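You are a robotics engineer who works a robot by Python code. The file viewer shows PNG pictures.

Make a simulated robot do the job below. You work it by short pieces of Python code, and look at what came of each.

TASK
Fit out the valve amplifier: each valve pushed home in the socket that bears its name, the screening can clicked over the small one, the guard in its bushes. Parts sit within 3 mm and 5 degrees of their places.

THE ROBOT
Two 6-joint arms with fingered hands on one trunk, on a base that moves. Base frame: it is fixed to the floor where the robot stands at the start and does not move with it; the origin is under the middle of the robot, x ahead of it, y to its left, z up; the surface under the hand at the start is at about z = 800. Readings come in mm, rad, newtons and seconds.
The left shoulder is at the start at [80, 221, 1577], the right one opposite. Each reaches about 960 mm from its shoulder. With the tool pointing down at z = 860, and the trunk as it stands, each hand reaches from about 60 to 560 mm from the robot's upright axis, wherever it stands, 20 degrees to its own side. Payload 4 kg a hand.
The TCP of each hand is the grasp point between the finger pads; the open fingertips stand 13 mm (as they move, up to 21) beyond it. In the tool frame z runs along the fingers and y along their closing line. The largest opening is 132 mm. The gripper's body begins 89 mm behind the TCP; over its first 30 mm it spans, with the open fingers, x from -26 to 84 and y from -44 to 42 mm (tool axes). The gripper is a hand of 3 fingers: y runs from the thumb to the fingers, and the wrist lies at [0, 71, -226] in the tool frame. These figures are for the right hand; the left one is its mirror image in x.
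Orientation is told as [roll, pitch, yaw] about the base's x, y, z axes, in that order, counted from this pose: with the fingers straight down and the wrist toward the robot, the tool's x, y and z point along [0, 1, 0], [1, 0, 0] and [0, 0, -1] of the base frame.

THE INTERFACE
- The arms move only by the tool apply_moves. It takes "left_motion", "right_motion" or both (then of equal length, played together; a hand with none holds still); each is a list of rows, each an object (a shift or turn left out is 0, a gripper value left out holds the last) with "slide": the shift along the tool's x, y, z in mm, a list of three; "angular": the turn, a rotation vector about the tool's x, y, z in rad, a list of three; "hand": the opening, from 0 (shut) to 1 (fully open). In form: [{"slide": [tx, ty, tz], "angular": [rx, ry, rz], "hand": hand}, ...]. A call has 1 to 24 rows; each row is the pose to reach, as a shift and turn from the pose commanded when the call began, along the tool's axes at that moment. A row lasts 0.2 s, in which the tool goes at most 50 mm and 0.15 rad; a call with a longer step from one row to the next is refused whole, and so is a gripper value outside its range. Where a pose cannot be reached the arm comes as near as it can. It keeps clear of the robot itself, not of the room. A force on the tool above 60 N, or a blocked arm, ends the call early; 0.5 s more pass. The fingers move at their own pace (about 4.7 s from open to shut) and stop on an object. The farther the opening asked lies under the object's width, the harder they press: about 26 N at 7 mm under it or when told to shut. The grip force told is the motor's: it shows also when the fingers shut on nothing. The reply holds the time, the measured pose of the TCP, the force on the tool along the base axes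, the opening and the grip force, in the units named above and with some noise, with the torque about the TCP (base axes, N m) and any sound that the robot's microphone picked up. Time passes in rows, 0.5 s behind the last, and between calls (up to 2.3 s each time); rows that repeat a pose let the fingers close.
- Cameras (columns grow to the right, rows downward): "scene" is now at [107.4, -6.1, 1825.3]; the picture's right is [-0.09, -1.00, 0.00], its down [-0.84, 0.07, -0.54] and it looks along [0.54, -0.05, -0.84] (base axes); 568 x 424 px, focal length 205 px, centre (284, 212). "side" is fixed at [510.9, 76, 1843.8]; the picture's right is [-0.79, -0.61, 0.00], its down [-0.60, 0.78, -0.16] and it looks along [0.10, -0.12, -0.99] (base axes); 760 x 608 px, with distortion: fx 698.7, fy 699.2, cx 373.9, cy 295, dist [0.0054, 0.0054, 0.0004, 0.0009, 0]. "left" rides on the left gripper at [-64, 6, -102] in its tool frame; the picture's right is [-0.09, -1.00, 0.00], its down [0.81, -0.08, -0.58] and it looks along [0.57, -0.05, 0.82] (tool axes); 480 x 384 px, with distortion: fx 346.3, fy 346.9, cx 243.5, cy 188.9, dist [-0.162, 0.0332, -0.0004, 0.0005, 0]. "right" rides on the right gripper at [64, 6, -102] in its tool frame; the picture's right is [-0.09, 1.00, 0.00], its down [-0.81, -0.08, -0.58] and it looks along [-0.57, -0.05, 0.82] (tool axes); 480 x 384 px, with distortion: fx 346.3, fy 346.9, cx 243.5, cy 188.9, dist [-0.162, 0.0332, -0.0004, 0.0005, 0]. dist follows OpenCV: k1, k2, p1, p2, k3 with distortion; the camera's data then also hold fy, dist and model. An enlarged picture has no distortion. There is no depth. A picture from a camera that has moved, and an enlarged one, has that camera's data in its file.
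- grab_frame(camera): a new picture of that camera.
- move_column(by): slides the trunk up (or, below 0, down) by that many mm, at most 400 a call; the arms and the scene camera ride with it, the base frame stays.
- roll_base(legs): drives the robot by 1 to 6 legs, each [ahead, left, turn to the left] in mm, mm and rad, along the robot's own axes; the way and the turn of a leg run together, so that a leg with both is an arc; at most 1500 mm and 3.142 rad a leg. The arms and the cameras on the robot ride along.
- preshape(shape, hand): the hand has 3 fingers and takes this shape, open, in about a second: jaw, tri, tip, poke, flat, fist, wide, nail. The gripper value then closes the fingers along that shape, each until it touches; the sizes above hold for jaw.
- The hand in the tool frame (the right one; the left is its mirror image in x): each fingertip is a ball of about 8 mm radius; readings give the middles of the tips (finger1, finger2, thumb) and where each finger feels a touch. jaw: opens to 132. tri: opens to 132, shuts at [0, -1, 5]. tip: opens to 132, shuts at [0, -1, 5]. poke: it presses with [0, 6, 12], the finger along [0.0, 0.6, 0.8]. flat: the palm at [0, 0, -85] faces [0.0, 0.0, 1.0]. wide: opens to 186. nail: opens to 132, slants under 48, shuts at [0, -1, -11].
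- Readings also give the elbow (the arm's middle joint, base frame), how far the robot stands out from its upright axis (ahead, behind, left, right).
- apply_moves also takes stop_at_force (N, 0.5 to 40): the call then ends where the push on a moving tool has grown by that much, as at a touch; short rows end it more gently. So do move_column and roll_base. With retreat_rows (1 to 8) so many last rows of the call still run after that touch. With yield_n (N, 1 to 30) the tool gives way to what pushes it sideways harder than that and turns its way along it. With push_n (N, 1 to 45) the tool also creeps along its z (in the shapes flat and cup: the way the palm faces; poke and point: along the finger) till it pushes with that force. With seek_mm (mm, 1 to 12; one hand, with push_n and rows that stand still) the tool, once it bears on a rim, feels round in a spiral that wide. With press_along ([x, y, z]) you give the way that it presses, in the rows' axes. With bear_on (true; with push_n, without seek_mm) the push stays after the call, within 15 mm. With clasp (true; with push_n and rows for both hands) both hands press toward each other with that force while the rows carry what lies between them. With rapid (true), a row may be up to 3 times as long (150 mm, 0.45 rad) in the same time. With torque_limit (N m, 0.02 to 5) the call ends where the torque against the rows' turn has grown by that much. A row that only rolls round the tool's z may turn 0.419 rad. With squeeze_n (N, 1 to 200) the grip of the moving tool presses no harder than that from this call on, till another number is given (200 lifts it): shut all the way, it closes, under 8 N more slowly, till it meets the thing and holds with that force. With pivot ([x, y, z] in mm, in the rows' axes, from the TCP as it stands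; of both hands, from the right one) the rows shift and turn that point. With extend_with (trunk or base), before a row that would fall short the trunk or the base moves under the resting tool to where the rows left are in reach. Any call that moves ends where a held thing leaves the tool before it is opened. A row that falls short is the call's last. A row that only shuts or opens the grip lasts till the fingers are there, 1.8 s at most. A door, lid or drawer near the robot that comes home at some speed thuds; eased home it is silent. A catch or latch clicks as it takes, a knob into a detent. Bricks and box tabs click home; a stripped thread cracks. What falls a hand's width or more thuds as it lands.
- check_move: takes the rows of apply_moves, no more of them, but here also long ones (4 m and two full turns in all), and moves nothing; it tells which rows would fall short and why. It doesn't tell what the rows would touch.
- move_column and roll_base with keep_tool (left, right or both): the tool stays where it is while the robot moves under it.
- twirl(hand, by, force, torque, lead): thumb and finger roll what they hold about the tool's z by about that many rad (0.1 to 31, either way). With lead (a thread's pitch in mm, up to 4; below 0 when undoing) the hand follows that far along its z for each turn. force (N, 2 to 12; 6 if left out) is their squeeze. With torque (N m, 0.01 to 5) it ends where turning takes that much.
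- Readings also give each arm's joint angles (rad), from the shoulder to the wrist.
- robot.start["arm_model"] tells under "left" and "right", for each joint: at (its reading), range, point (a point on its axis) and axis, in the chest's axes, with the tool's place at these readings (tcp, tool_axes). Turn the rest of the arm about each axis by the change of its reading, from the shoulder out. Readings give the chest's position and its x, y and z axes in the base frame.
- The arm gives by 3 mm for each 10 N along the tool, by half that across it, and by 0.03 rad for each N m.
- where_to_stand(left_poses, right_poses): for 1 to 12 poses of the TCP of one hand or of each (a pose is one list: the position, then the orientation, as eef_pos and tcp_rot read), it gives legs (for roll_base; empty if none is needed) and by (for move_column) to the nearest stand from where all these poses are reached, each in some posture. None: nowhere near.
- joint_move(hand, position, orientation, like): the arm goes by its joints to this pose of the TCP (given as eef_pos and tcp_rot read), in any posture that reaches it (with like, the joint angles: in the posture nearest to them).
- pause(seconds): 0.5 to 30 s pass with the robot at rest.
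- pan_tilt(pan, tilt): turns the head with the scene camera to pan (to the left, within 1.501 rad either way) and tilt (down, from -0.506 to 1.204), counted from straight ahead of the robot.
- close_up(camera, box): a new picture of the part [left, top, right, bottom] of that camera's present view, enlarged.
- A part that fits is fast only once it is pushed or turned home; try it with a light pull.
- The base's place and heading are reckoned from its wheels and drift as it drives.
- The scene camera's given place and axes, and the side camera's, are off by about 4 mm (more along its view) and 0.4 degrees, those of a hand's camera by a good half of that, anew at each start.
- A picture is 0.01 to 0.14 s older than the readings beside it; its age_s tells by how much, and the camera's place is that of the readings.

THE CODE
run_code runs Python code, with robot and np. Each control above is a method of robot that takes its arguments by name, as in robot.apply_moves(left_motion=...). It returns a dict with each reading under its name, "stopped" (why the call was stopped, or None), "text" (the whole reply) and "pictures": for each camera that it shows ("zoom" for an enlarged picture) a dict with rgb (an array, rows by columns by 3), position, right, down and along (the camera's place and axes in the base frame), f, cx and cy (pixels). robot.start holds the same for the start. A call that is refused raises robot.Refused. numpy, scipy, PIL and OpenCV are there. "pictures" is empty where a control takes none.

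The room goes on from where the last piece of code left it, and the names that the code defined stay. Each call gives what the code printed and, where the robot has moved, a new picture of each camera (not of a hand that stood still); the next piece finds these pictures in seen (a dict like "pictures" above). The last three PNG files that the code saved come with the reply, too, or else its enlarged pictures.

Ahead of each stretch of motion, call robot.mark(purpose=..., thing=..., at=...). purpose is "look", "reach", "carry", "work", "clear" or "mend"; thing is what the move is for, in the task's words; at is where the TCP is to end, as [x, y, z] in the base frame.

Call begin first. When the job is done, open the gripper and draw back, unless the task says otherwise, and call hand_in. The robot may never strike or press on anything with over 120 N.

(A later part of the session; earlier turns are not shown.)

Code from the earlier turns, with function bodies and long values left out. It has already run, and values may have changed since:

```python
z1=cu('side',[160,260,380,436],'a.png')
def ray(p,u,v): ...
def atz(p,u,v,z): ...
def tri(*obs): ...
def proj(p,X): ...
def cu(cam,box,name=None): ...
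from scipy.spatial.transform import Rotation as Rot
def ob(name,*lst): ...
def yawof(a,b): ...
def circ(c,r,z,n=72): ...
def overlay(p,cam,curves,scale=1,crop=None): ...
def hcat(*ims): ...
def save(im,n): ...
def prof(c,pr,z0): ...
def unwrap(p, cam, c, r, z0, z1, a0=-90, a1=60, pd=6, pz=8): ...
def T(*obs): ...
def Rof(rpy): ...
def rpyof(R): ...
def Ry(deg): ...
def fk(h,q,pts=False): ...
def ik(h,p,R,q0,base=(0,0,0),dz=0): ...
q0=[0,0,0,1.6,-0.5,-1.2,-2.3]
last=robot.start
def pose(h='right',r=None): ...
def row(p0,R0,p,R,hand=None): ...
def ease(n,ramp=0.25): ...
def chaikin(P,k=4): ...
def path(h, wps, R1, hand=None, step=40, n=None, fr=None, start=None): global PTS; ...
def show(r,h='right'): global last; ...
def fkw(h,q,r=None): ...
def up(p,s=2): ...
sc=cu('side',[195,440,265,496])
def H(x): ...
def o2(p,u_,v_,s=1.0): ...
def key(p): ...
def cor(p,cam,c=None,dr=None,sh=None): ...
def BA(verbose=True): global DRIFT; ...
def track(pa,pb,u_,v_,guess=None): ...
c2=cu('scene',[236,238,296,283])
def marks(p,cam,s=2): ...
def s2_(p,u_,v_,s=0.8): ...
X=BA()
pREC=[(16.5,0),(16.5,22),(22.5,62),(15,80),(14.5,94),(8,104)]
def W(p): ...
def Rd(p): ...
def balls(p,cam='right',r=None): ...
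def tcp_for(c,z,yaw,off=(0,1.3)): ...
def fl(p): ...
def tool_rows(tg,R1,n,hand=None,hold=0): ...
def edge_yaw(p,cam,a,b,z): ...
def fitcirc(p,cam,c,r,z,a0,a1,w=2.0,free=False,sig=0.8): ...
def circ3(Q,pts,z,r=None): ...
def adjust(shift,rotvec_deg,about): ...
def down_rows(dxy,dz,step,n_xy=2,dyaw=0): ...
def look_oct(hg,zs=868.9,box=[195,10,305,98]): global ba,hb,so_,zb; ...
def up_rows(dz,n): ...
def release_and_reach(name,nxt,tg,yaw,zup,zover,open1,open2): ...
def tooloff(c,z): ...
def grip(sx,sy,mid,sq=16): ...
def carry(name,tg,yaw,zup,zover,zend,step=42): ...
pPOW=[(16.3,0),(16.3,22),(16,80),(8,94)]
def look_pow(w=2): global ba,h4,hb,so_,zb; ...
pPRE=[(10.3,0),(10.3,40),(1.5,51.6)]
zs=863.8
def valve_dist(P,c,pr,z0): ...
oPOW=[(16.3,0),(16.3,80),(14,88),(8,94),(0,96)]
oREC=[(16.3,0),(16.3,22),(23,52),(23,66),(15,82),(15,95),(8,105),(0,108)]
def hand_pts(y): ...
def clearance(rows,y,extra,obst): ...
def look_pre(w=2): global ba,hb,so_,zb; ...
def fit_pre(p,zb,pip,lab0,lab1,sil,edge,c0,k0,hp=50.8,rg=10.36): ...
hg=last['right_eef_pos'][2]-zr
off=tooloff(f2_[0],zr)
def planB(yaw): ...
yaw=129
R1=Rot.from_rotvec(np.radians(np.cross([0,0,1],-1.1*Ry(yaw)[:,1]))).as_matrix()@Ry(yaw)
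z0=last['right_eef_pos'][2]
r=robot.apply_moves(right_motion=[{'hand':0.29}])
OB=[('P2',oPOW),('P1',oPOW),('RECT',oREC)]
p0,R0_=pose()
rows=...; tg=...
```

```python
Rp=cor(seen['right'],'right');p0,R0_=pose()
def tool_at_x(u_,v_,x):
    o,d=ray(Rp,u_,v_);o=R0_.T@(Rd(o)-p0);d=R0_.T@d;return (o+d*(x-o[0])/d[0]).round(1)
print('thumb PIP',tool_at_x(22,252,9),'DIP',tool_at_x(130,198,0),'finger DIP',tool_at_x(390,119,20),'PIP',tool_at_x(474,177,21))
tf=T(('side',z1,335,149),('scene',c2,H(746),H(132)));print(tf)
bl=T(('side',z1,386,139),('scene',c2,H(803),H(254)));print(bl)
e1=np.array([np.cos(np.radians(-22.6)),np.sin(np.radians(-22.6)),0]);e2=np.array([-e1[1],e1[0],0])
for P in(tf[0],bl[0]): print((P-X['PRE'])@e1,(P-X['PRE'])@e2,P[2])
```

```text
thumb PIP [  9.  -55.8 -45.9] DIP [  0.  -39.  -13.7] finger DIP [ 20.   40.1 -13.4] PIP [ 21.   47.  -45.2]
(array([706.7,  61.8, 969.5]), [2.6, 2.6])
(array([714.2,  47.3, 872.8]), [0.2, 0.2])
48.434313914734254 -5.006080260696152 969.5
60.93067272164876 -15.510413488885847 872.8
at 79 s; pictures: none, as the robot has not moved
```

```python
yw=130;tg=tcp_for(X['PRE'],zs+32,yw,(0.9,1.5))+[0,0.6,0]
rows=path('right',[[p0[0],p0[1],1014],[tg[0],tg[1],1012],tg],Ry(yw),hand=0.26,step=26,fr=[0,1,1])
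for q_ in rows[:5]: q_['hand']=0.29
robot.mark(purpose='mend',thing='PRE valve',at=fl(tg))
r=robot.apply_moves(right_motion=rows);show(r);print(tg)
hb=cu('right',[170,70,335,202]);so_=fitcirc(hb,'right',X['PRE'],13.17,zs,-30,120,w=1.6);print(so_,tooloff(so_[0],891))
save(hcat(up(hb),overlay(hb,'right',[circ(so_[0],13.17,zs)]+prof(so_[0],pPRE,zs),2)),'a.png')
```

```text
t 81.8 stopped None | pos [662.1, 85.7, 896.9] rot [ -0.23  -0.23 129.89] F [-1.1, -0.3, 0.9] M [0.03, -0.02, 0.0] gap 34.7 grip 0.0
   right joints allow a turn about the tool's z of [4.712, -1.396]
[663.6305101   85.78835431 895.8       ]
(array([662.71,  85.29]), 13.17, 0.04) [0.84 1.07 5.9 ]
at 82 s; pictures: scene, right, side, a.png
```

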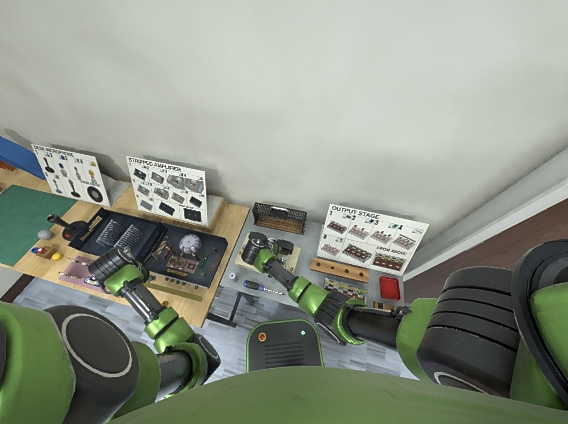

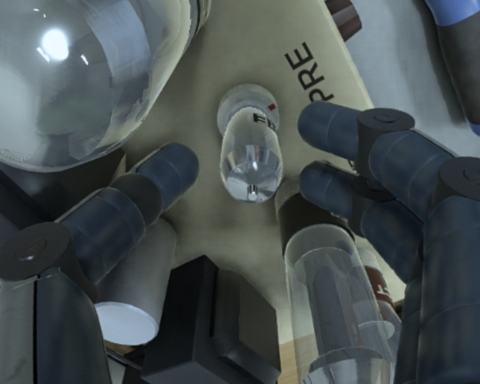

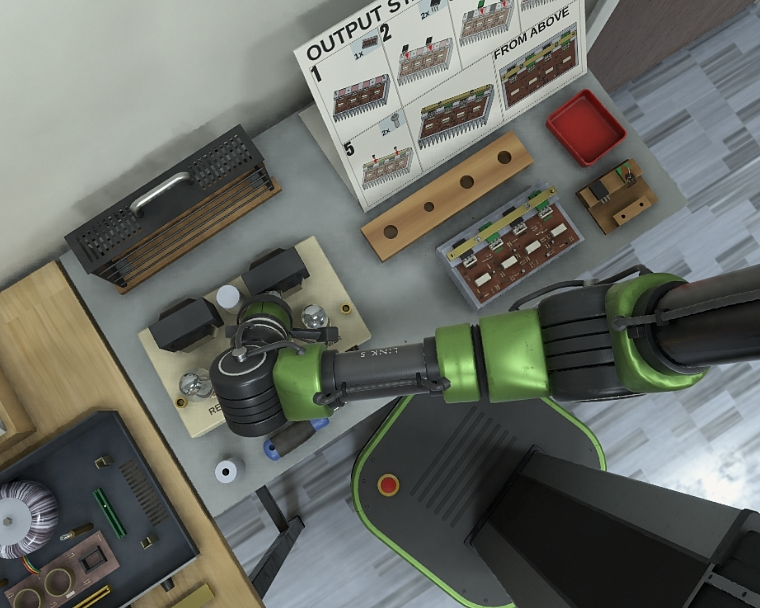

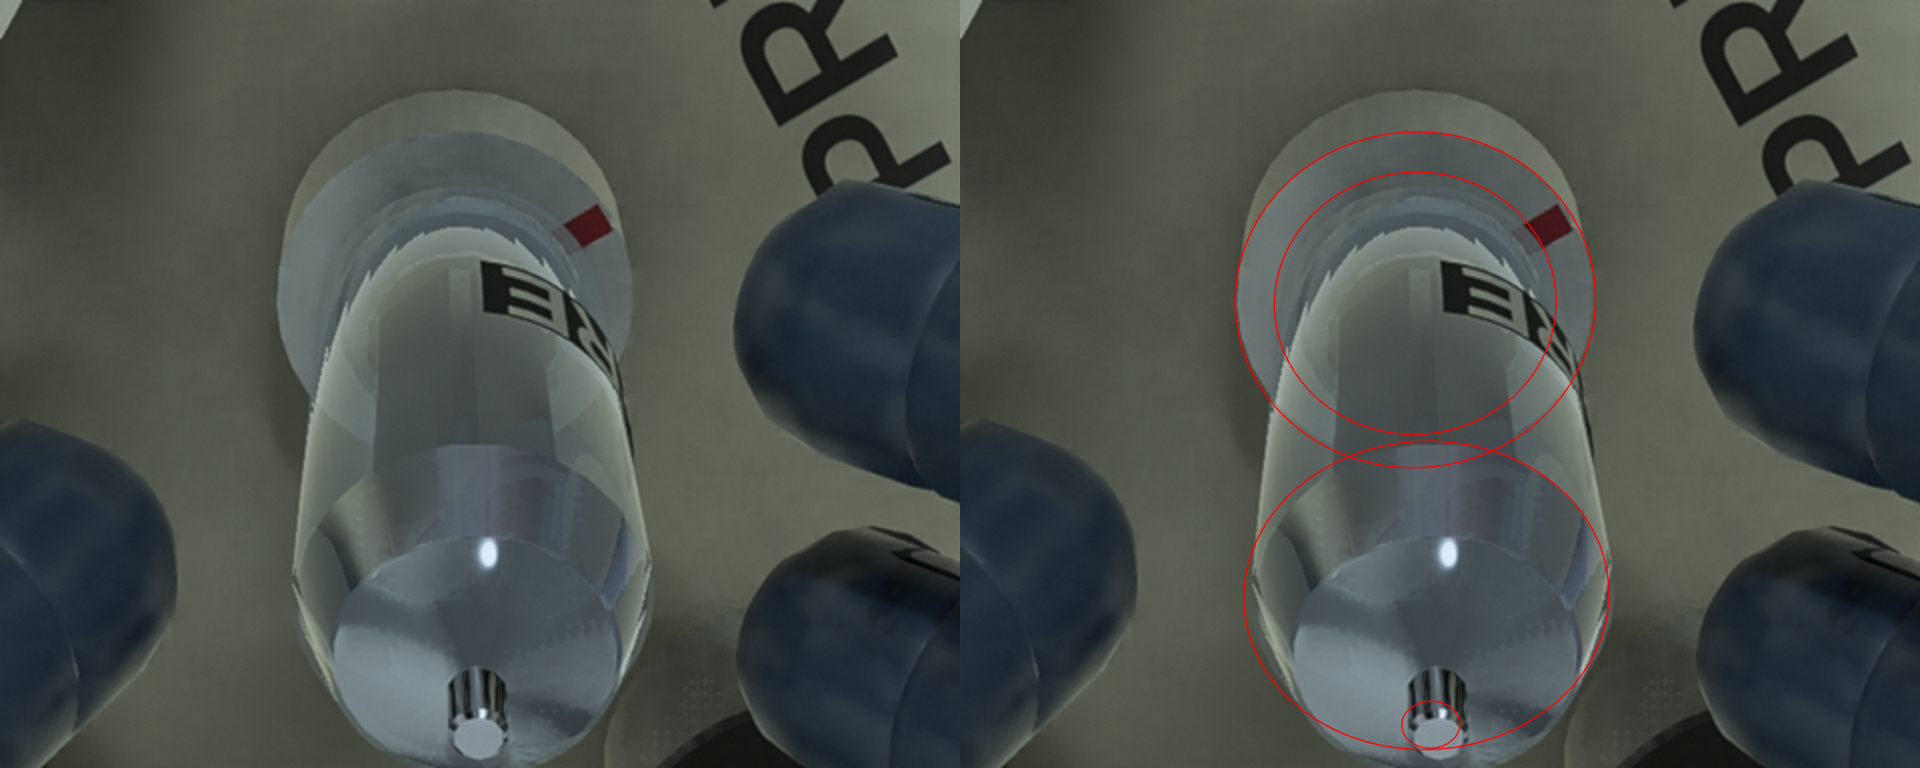

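```python
r=robot.apply_moves(right_motion=[{'hand':0.0}],squeeze_n=16);show(r)
hg=last['right_eef_pos'][2]-zs;z0=last['right_eef_pos'][2]
hb=cu('right',[170,70,335,202]);save(up(hb),'b.png')
r=robot.apply_moves(right_motion=[{'slide':[0,0,-d_]} for d_ in (1,2,3,4,6,8,10,12)],stop_at_force=3);show(r)
zb=last['right_eef_pos'][2]-hg;hb=cu('right',[170,70,335,202]);save(up(hb),'a.png');print(zb-zs)
```

```text
t 83.6 stopped None | pos [662.2, 85.3, 896.6] rot [ -0.23  -0.23 129.89] F [0.9, -0.4, 0.4] M [-0.01, 0.02, -0.05] gap 12.4 grip 12.6
   left_mean force [-0.03, -0.01, 0.1]
   right_mean force [0.04, -0.25, 0.04]
   right_touch [[8.2, 12.0, 5.4], [-7.3, 10.9, 4.8], [1.3, -5.6, 3.5]]
   right joints allow a turn about the tool's z of [4.712, -1.396]
t 85.6 stopped None | pos [664.0, 84.8, 908.4] rot [ -0.23  -0.23 129.89] F [-0.7, -0.4, 0.0] M [-0.01, -0.01, 0.0] gap 12.6 grip 16.4
   right_touch [[8.2, 12.1, 4.6], [-6.6, 10.1, 3.7], [0.3, -5.8, 4.5]]
   right joints allow a turn about the tool's z of [1.047, -1.396]
11.799999999999955
at 86 s; pictures: scene, right, side, b.png, a.png
```

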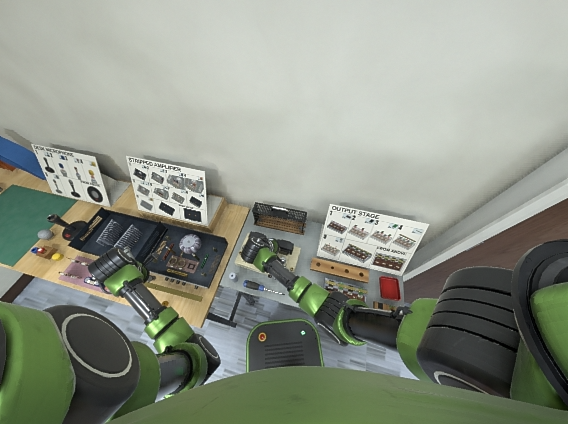

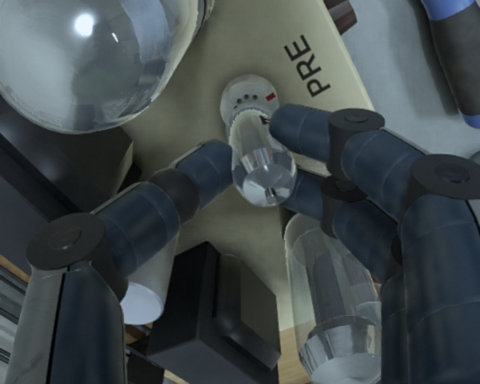

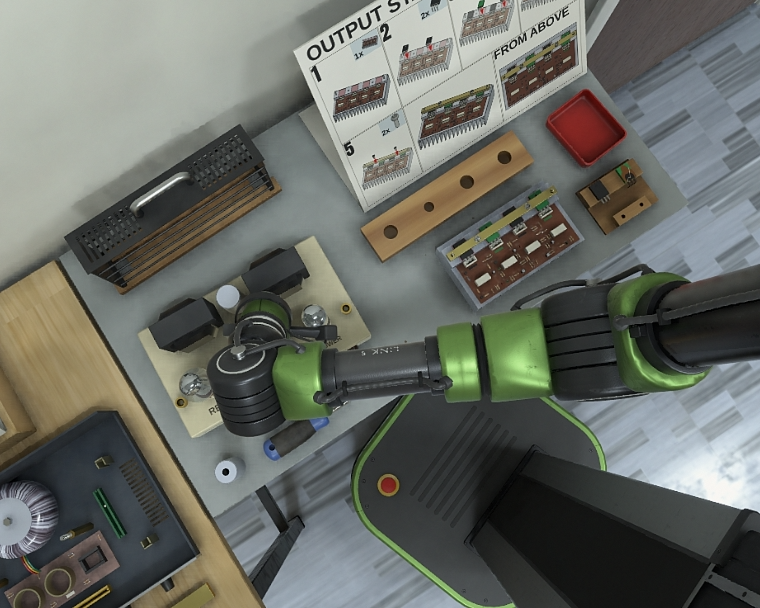

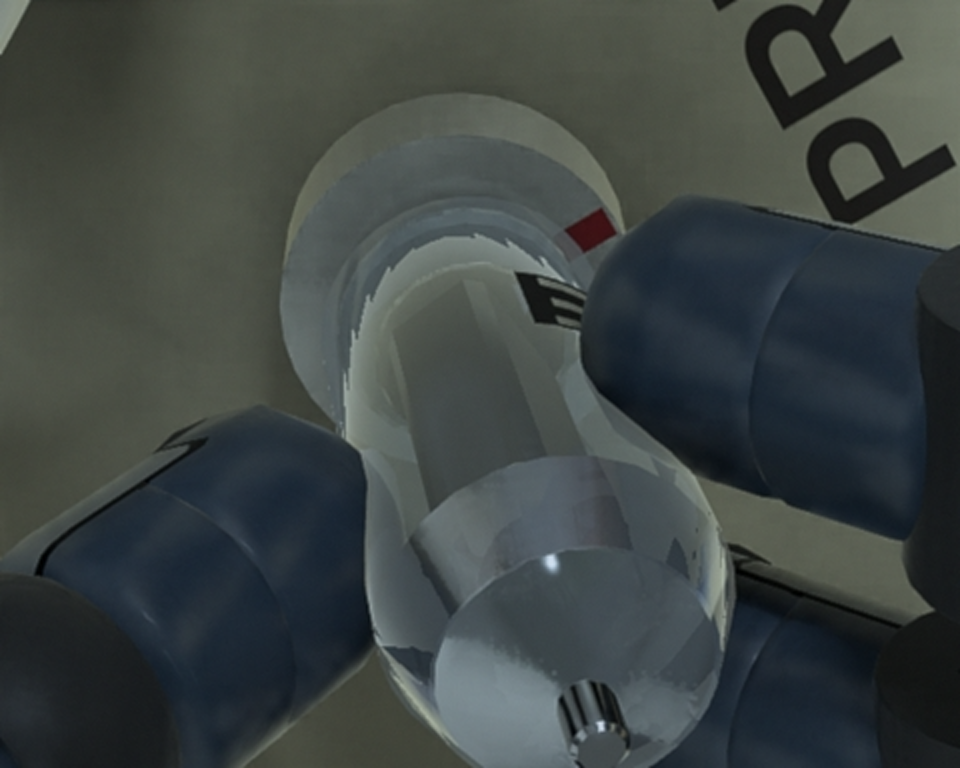

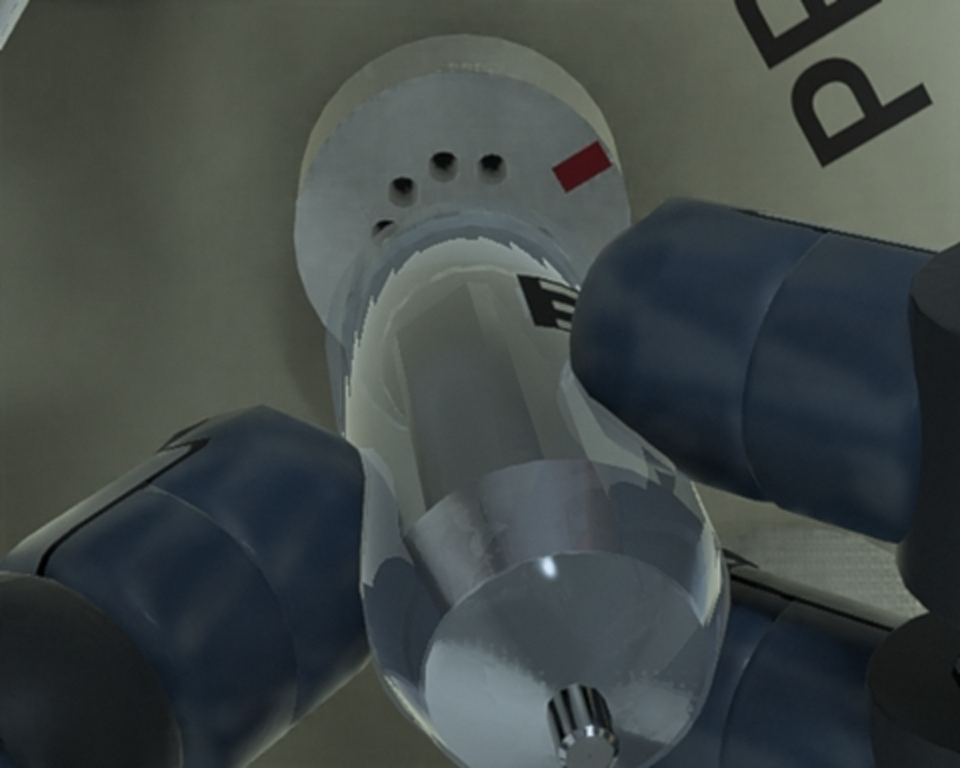

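```python
xv=fit_pre(hb,zb+0.8,(590,752),(517,274),(535,326),[(326,340),(338,415),(360,580),(705,490),(725,565)],[(335,285),(360,253),(420,218),(470,211),(520,217),(560,242)],X['PRE'],-25)
Q=cor(hb,'right');Ph=np.array([atz(Q,H(a),H(b),zs)[:2] for a,b in[(491,168),(443,165),(403,191)]])
an=np.radians(-22.6+np.array([36,72,108]));cs=Ph+5.95*np.c_[np.cos(an),np.sin(an)];print(cs.round(2))
d=(cs.mean(0)-xv[:2])
tg,R1=adjust([d[0],d[1],-2],[-np.degrees(xv[3]),-np.degrees(xv[4]),-22.6-np.degrees(xv[5])],xv[:3]);print(tg,np.degrees(rpyof(R1)))
print(clearance(tool_rows(tg+[0,0,-13],R1,2),15,[],OB),robot.check_move(right_motion=tool_rows(tg,R1,2))['text'])
```

```text
[664.62  86.16 877.53] [ -4.1  -4.4 -19.8] [ 0.3 -1.8 -0.3  3.4  0.   1.2 -1.3 -1.7  0.1  4.5 -2.9  2.8  1.6 -1.1 -2.9 -2.5 -3.8  2.3]
[[662.77  84.5 ]
 [662.73  84.51]
 [662.75  84.57]]
[664.31781109  80.84712057 905.98352262] [  0.64101568  -6.16744948 127.01901345]
{'P2': (23.1, 2.0), 'P1': (11.0, 2.0), 'RECT': (58.7, 0.9)} every row is in reach
right fingertips at the last pose, as now bent (base frame): [[644.0, 87.0, 903.0], [664.0, 99.0, 904.0], [670.0, 72.0, 902.0]]
at 86 s; pictures: scene, side
```

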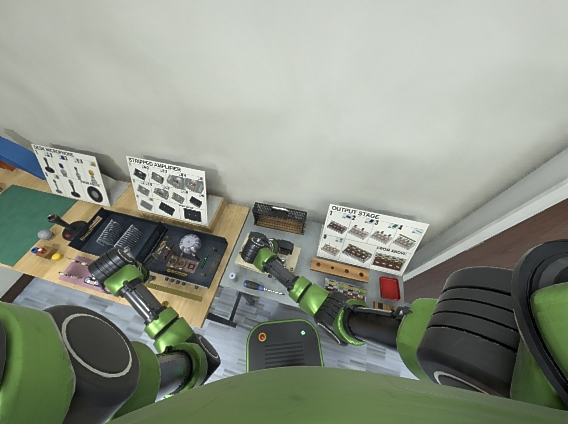

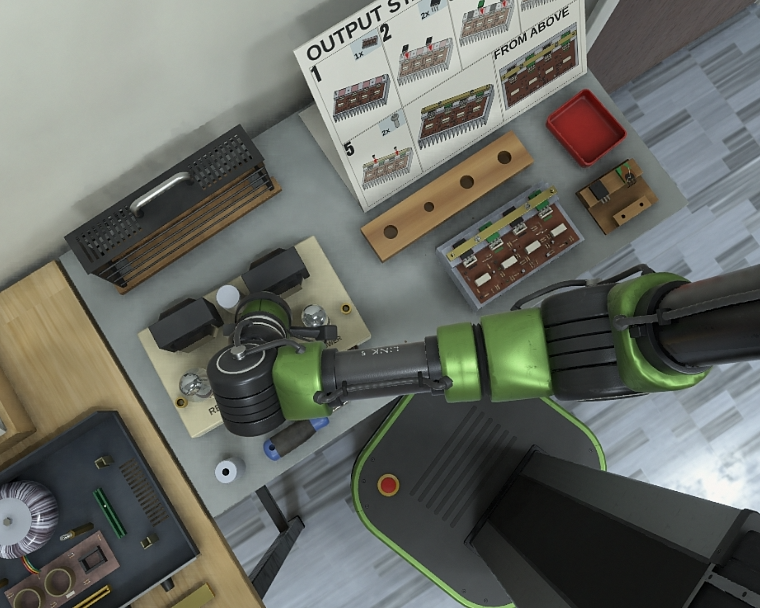

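```python
tg,R1=adjust([d[0]*0.75,d[1]*0.75,-3],[3.8,4.1,-2.4],xv[:3])
robot.mark(purpose='mend',thing='PRE valve',at=fl(tg+[0,0,-10]))
r=robot.apply_moves(right_motion=tool_rows(tg,R1,4));show(r);print(tg,np.degrees(rpyof(R1)))
zb=last['right_eef_pos'][2]-31.3;hb=cu('right',[170,76,335,208]);save(up(hb),'a.png');print(zb-zs)
```

```text
t 87.0 stopped None | pos [662.7, 82.3, 905.8] rot [  0.97  -5.39 127.37] F [-0.3, -0.1, 0.7] M [-0.02, 0.01, 0.0] gap 12.6 grip 16.3
   right_touch [[7.5, 12.1, 3.5], [-6.7, 9.8, 4.2], [-0.2, -5.4, 4.0]]
   right joints allow a turn about the tool's z of [1.222, -1.222]
[664.66620698  81.44047073 905.02304045] [  0.5985978   -5.75752904 127.4443487 ]
10.700000000000045
at 87 s; pictures: scene, right, side, a.png
```

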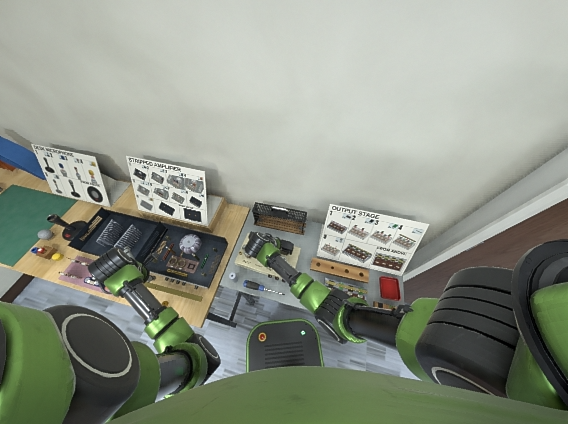

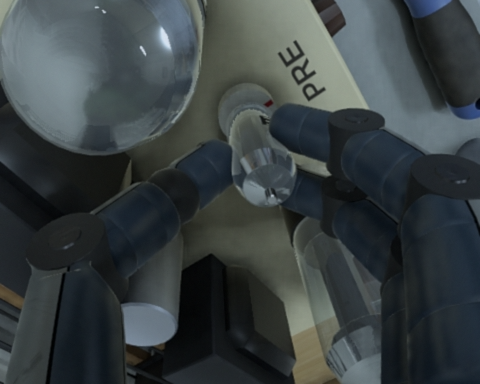

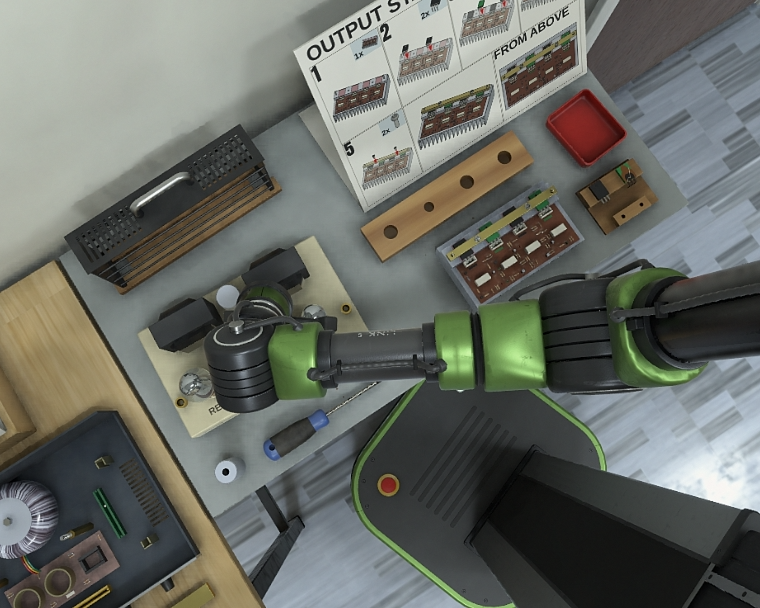

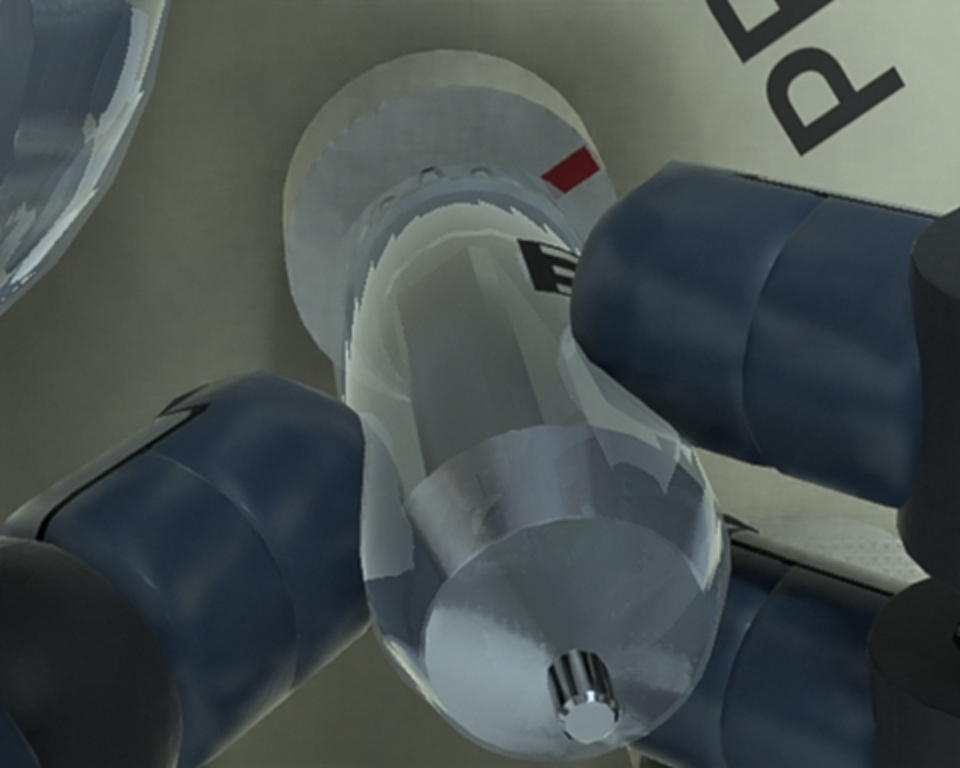

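```python
xv=fit_pre(hb,zb,(590,720),(517,239),(535,291),[(331,320),(338,390),(360,550),(705,460),(725,535)],[(335,255),(360,212),(420,176),(470,170),(520,182),(560,207)],X['PRE'],-23)
so_=fitcirc(hb,'right',X['PRE'],13.17,zs,-20,130,w=2.2);print(so_)
Q=cor(hb,'right');m=atz(Q,H(570.5),H(170),zs)[:2]+10.9*np.array([np.cos(np.radians(-22.6)),np.sin(np.radians(-22.6))]);print(m)
d=(m+so_[0])/2-xv[:2];print(d)
if np.linalg.norm(d)<1.2 and abs(np.degrees(xv[5])+22.6)<3:
    r=robot.apply_moves(right_motion=down_rows(d*0.6,9.5,1.4),stop_at_force=3.5);show(r)
    if not r['stopped'] and r['right_contact_force'][2]<2.5:
        r=robot.apply_moves(right_motion=down_rows([0,0],7.5,1.3),stop_at_force=20);show(r)
    zb=last['right_eef_pos'][2]-31.3;hb=cu('right',[170,76,335,208]);save(up(hb),'a.png');print(zb-zs)
```

```text
[663.79  84.22 875.1 ] [ -1.3   0.3 -22.3] [-0.2 -1.5 -0.3  2.6  0.   1.4 -3.3 -0.8  0.4  3.9 -3.2  1.   2.5  0.8 -1.4 -3.8 -4.8  1.2]
(array([664.31,  84.68]), 13.17, 0.05)
[664.2219292  84.5204318]
[0.4717171  0.38196158]
t 88.8 stopped None | pos [663.4, 82.5, 895.1] rot [  0.86  -5.39 127.37] F [0.9, -0.3, 0.6] M [0.0, -0.02, 0.03] gap 12.6 grip 16.1
   right_touch [[7.9, 11.7, 4.1], [-6.5, 10.1, 4.1], [0.0, -6.2, 3.8]]
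   right joints allow a turn about the tool's z of [4.712, -1.222]
t 90.2 stopped None | pos [665.0, 83.5, 893.7] rot [  0.69  -5.27 127.54] F [-1.3, 0.4, 10.4] M [0.06, -0.01, 0.01] gap 12.4 grip 15.7
   right_touch [[8.0, 12.4, 4.2], [-7.7, 9.7, 4.5], [0.2, -5.9, 4.5]]
   right joints allow a turn about the tool's z of [4.712, -1.222]
   heard snap
-1.3999999999998636
at 90 s; pictures: scene, right, side, a.png
```

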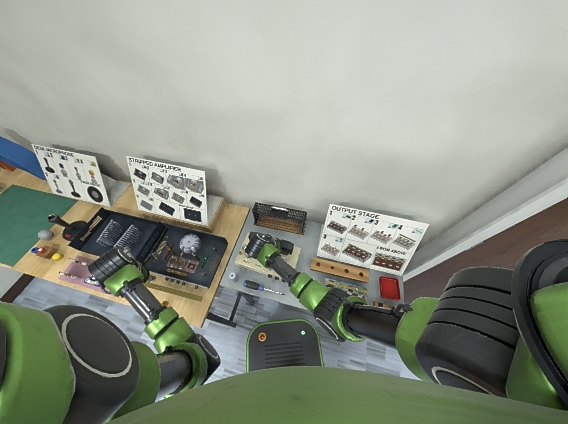

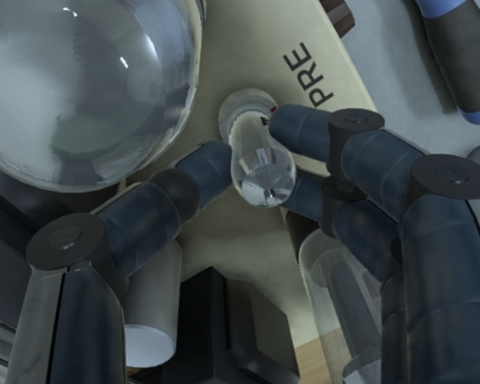

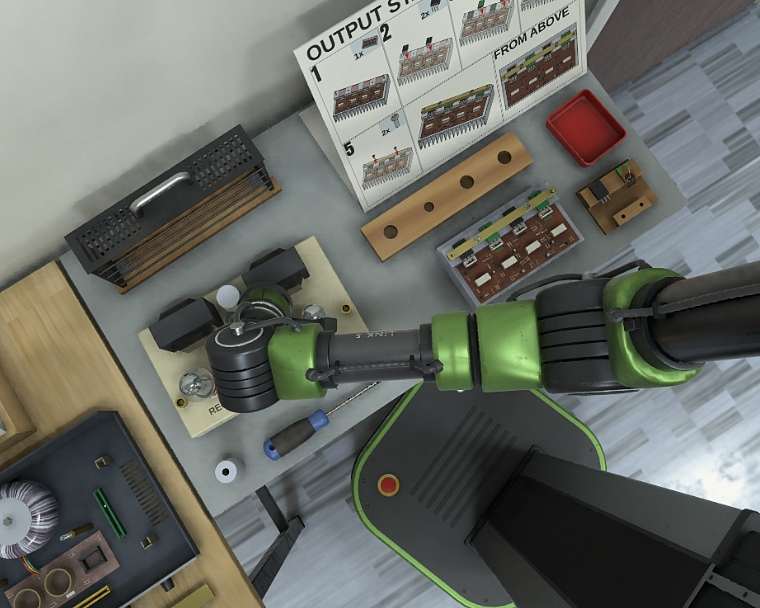

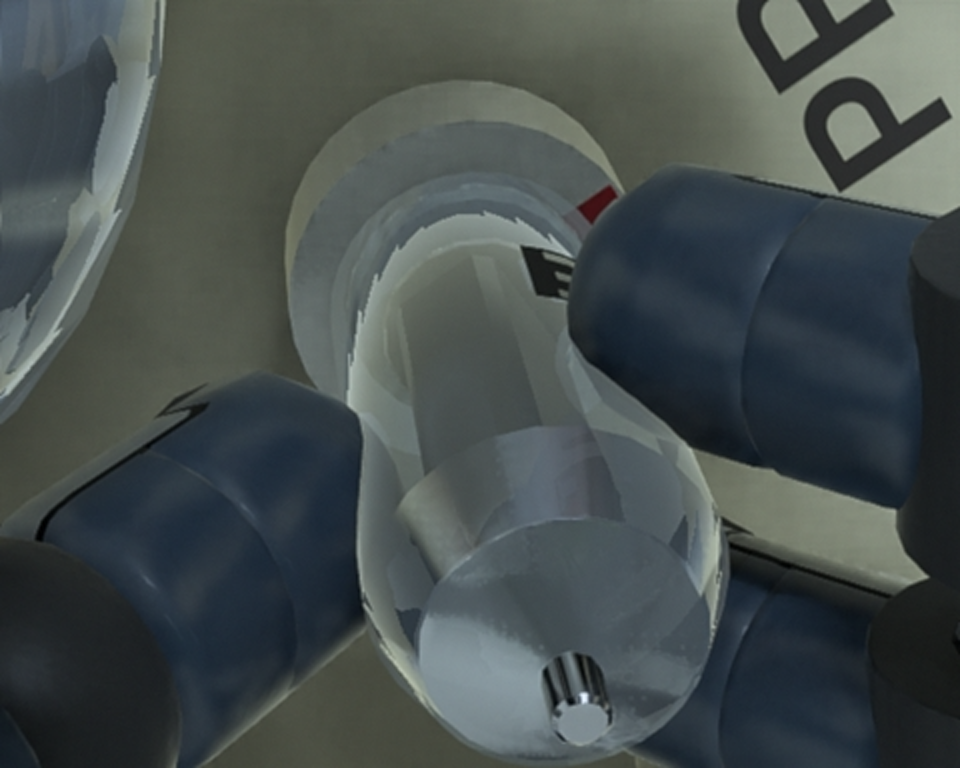

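```python
robot.mark(purpose='work',thing='PRE valve',at=fl(pose()[0]))
r=robot.apply_moves(right_motion=up_rows(6.5,3));show(r)
hb=cu('right',[170,76,335,208]);save(up(hb),'a.png')
ct=fitcirc(sc,'side',X['cantop'],15.3,868.2,0,360,free=True,w=1);cb=fitcirc(sc,'side',X['cantop'],16.5,801.5,-10,110,free=True,w=1.2);print(ct,cb)
save(overlay(sc,'side',[circ(ct[0],ct[1],868.2),circ(ct[0],16.4,867),circ(ct[0],16.4,801.5)]),'b.png')
```

```text
t 91.1 stopped None | pos [664.2, 83.0, 893.9] rot [  0.86  -5.33 127.43] F [0.9, -0.4, -1.7] M [0.0, -0.03, 0.0] gap 12.3 grip 15.7
   right_touch [[7.7, 12.0, 4.1], [-6.2, 9.9, 3.5], [-0.4, -5.5, 4.0]]
   right joints allow a turn about the tool's z of [4.712, -1.222]
(array([617.4 , 269.07]), 14.64, 0.02) (array([618.11, 269.55]), 16.17, 0.05)
at 91 s; pictures: scene, side, a.png, b.png
```

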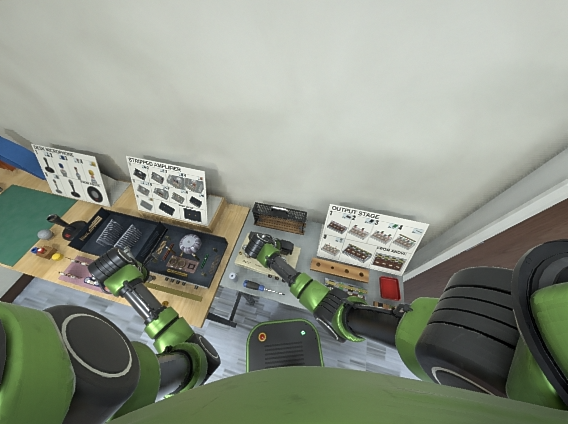

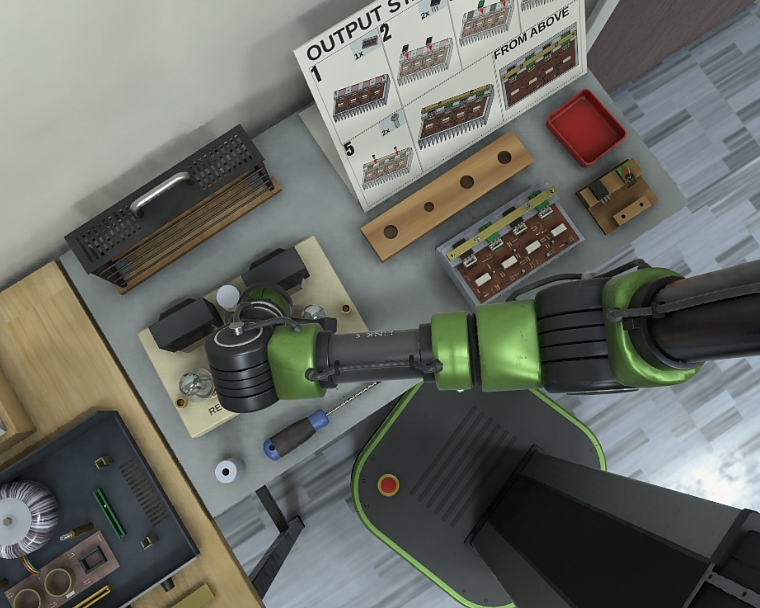

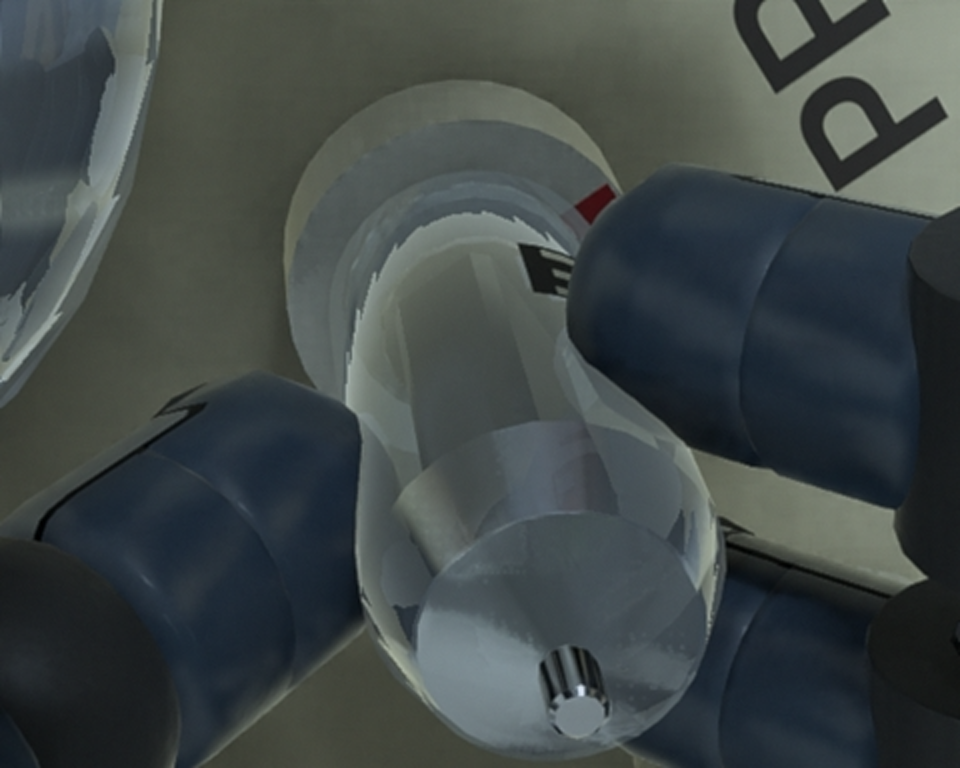

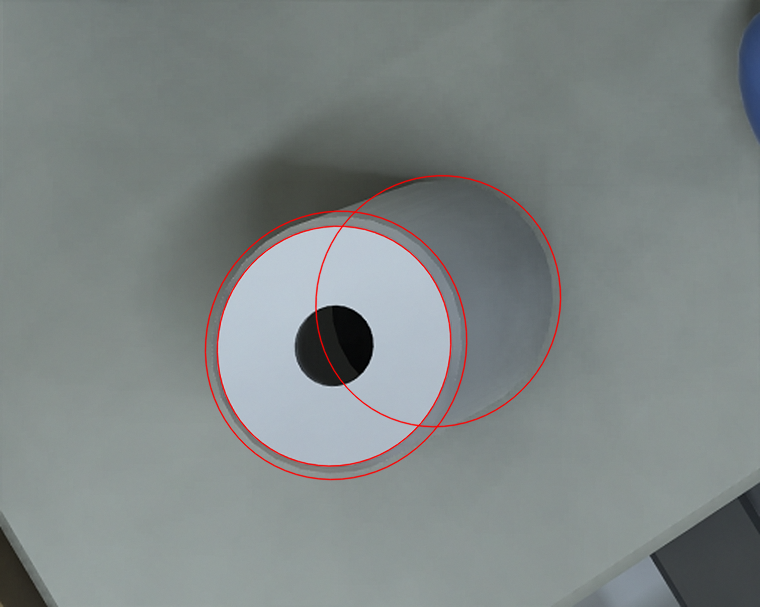

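```python
robot.mark(purpose='clear',thing='PRE valve',at=fl(pose()[0]))
r=robot.apply_moves(right_motion=[{'hand':0.22}]);show(r)
assert 'heard' not in r
p0,R0_=pose();yw=165;tg=tcp_for(ct[0],849,yw,(0.6,1.2))+[0,-1,0]
rows=path('right',[[p0[0],p0[1],1020],[tg[0]-4,tg[1],1012],tg],Ry(yw),hand=0.36,step=38,fr=[0,1,1])
for q_ in rows[:4]: q_['hand']=0.22
cl=clearance(rows,26,[],OB);c=robot.check_move(right_motion=rows)['text'];print(len(rows),cl,c,ik('right',tg,Ry(yw),q0,(227,60,0),0))
if c.startswith('every row') and min(v[0] for v in cl.values())>7:
    robot.mark(purpose='reach',thing='screening can',at=fl(tg))
    r=robot.apply_moves(right_motion=rows);show(r);print(tg,r['chest position'])
    hb=cu('right',[140,45,370,229])
    f_=fitcirc(hb,'right',ct[0],14.64,868.2,0,360,w=2.5,free=True);fb=fitcirc(hb,'right',f_[0],15.6,801.5,20,130,w=1.5);print(f_,fb,tooloff(f_[0],845),tooloff(fb[0],845))
    save(overlay(hb,'right',[circ(f_[0],f_[1],868.2),circ(fb[0],15.6,801.5)],2),'a.png')
```

```text
t 92.3 stopped None | pos [664.6, 82.4, 895.2] rot [  0.86  -5.33 127.43] F [0.2, 1.0, -0.2] M [0.05, 0.0, 0.01] gap 29.5 grip 0.0
   left_mean force [0.14, 0.02, 0.11]
   right_mean force [0.38, 0.3, -0.59]
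   right joints allow a turn about the tool's z of [4.712, -1.222]
14 {'P2': (25.0, 0.0), 'P1': (11.1, 0.0), 'RECT': (35.5, 11.6)} every row is in reach
right fingertips at the last pose, as now bent (base frame): [[591.0, 263.0, 845.0], [597.0, 286.0, 845.0], [638.0, 262.0, 846.0]] (array([-1.07643008,  0.57012035,  0.        ,  0.46684926, -0.81956027, -1.02719125, -1.36473634]), 2.6843420935809854e-13)
t 96.4 stopped None | pos [616.9, 268.4, 848.6] rot [ -0.29  -0.29 165.01] F [0.5, 0.2, -0.3] M [-0.01, 0.03, -0.01] gap 47.6 grip 0.1
   right joints allow a turn about the tool's z of [0.175, -1.047]
[617.03334513 269.12634307 849.        ] [227.8, 62.9, 1576.7]
(array([617.9 , 267.19]), 13.52, 0.26) (array([617.34, 267.47]), 15.6, 0.26) [0.6  0.53 3.6 ] [0.48 1.15 3.6 ]
at 96 s; pictures: scene, right, side, a.png
```

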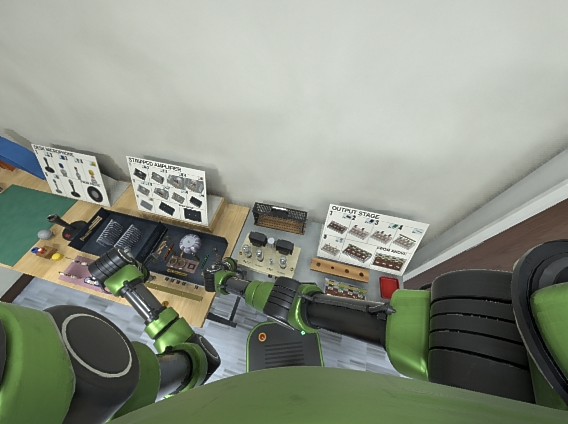

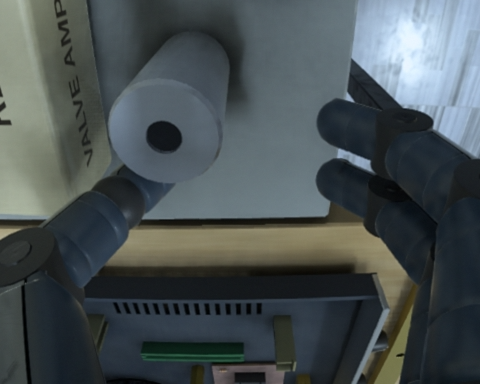

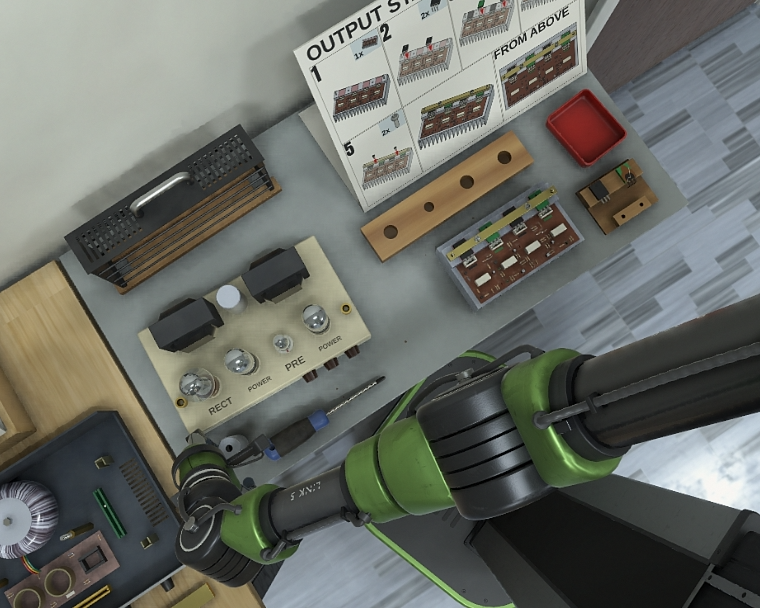

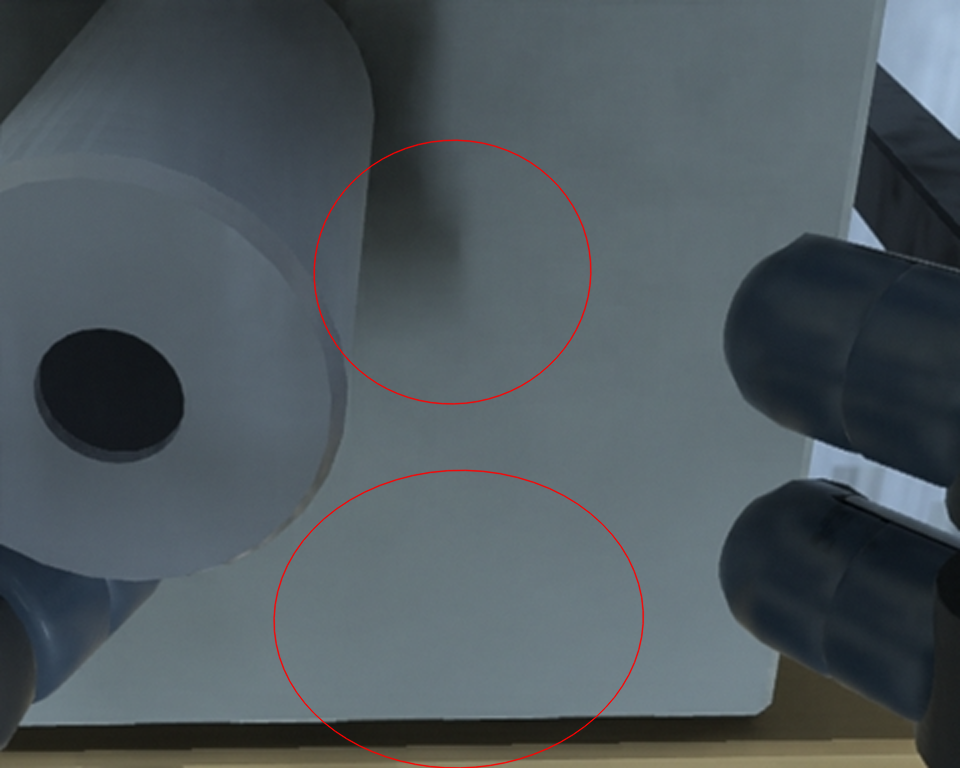

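```python
hb=cu('right',[70,15,290,191]);Q=cor(hb,'right')
c0=atz(cor(seen['right'],'right'),164,137,868.2)
f_=fitcirc(hb,'right',c0,14.64,868.2,0,360,w=0.7,free=True);fh=fitcirc(hb,'right',c0,5,868.2,0,360,w=1,free=True);fb=fitcirc(hb,'right',f_[0],15.6,801.5,20,130,w=2.5);print(c0,f_,fh,fb,tooloff(f_[0],845),tooloff(fb[0],845))
save(hcat(up(hb),overlay(hb,'right',[circ(f_[0],f_[1],868.2),circ(f_[0],15.6,801.5)],2)),'a.png')
sc2=cu('side',[190,410,280,482]);save(overlay(sc2,'side',[circ(f_[0],f_[1],868.2),circ(f_[0],15.6,801.5)]),'b.png')
print(PTS.round(1),last['right_fingertips'])
sa2=cu('side',[160,280,380,456]);save(overlay(sa2,'side',prof(X['P1'],pPOW,868.9)+prof(X['P2'],pPOW,868.9)+prof(X['PRE'],pPRE,zs)+prof(X['RECT'],pREC,868.9),2),'c.png')
```

```text
[632.75672109 241.25511588 868.2       ] (array([632.96, 241.42]), 14.51, 0.06) (array([632.95, 241.39]), 4.86, 0.02) (array([633.6 , 241.87]), 15.6, 0.02) [ 21.63 -20.65   3.39] [ 21.03 -21.15   3.39]
[[ 664.6   82.4  904.9    0. ]
 [ 664.6   82.4  925.2    0. ]
 [ 664.3   83.3  956.1    0. ]
 [ 661.6   93.3  991.2    0.1]
 [ 653.5  122.5 1011.     0.2]
 [ 643.8  157.7 1016.2    0.4]
 [ 634.   193.3 1014.5    0.6]
 [ 624.7  227.6 1004.8    0.8]
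 [ 617.7  254.8  981.5    0.9]
 [ 615.4  266.3  946.7    1. ]
 [ 615.6  268.9  909.9    1. ]
 [ 616.3  269.1  879.     1. ]
 [ 616.8  269.1  858.7    1. ]
 [ 617.   269.1  849.     1. ]] [[11.7, 31.9, 5.0], [-12.8, 31.9, 4.8], [0.5, -32.8, 3.7]]
at 96 s; pictures: a.png, b.png, c.png
```

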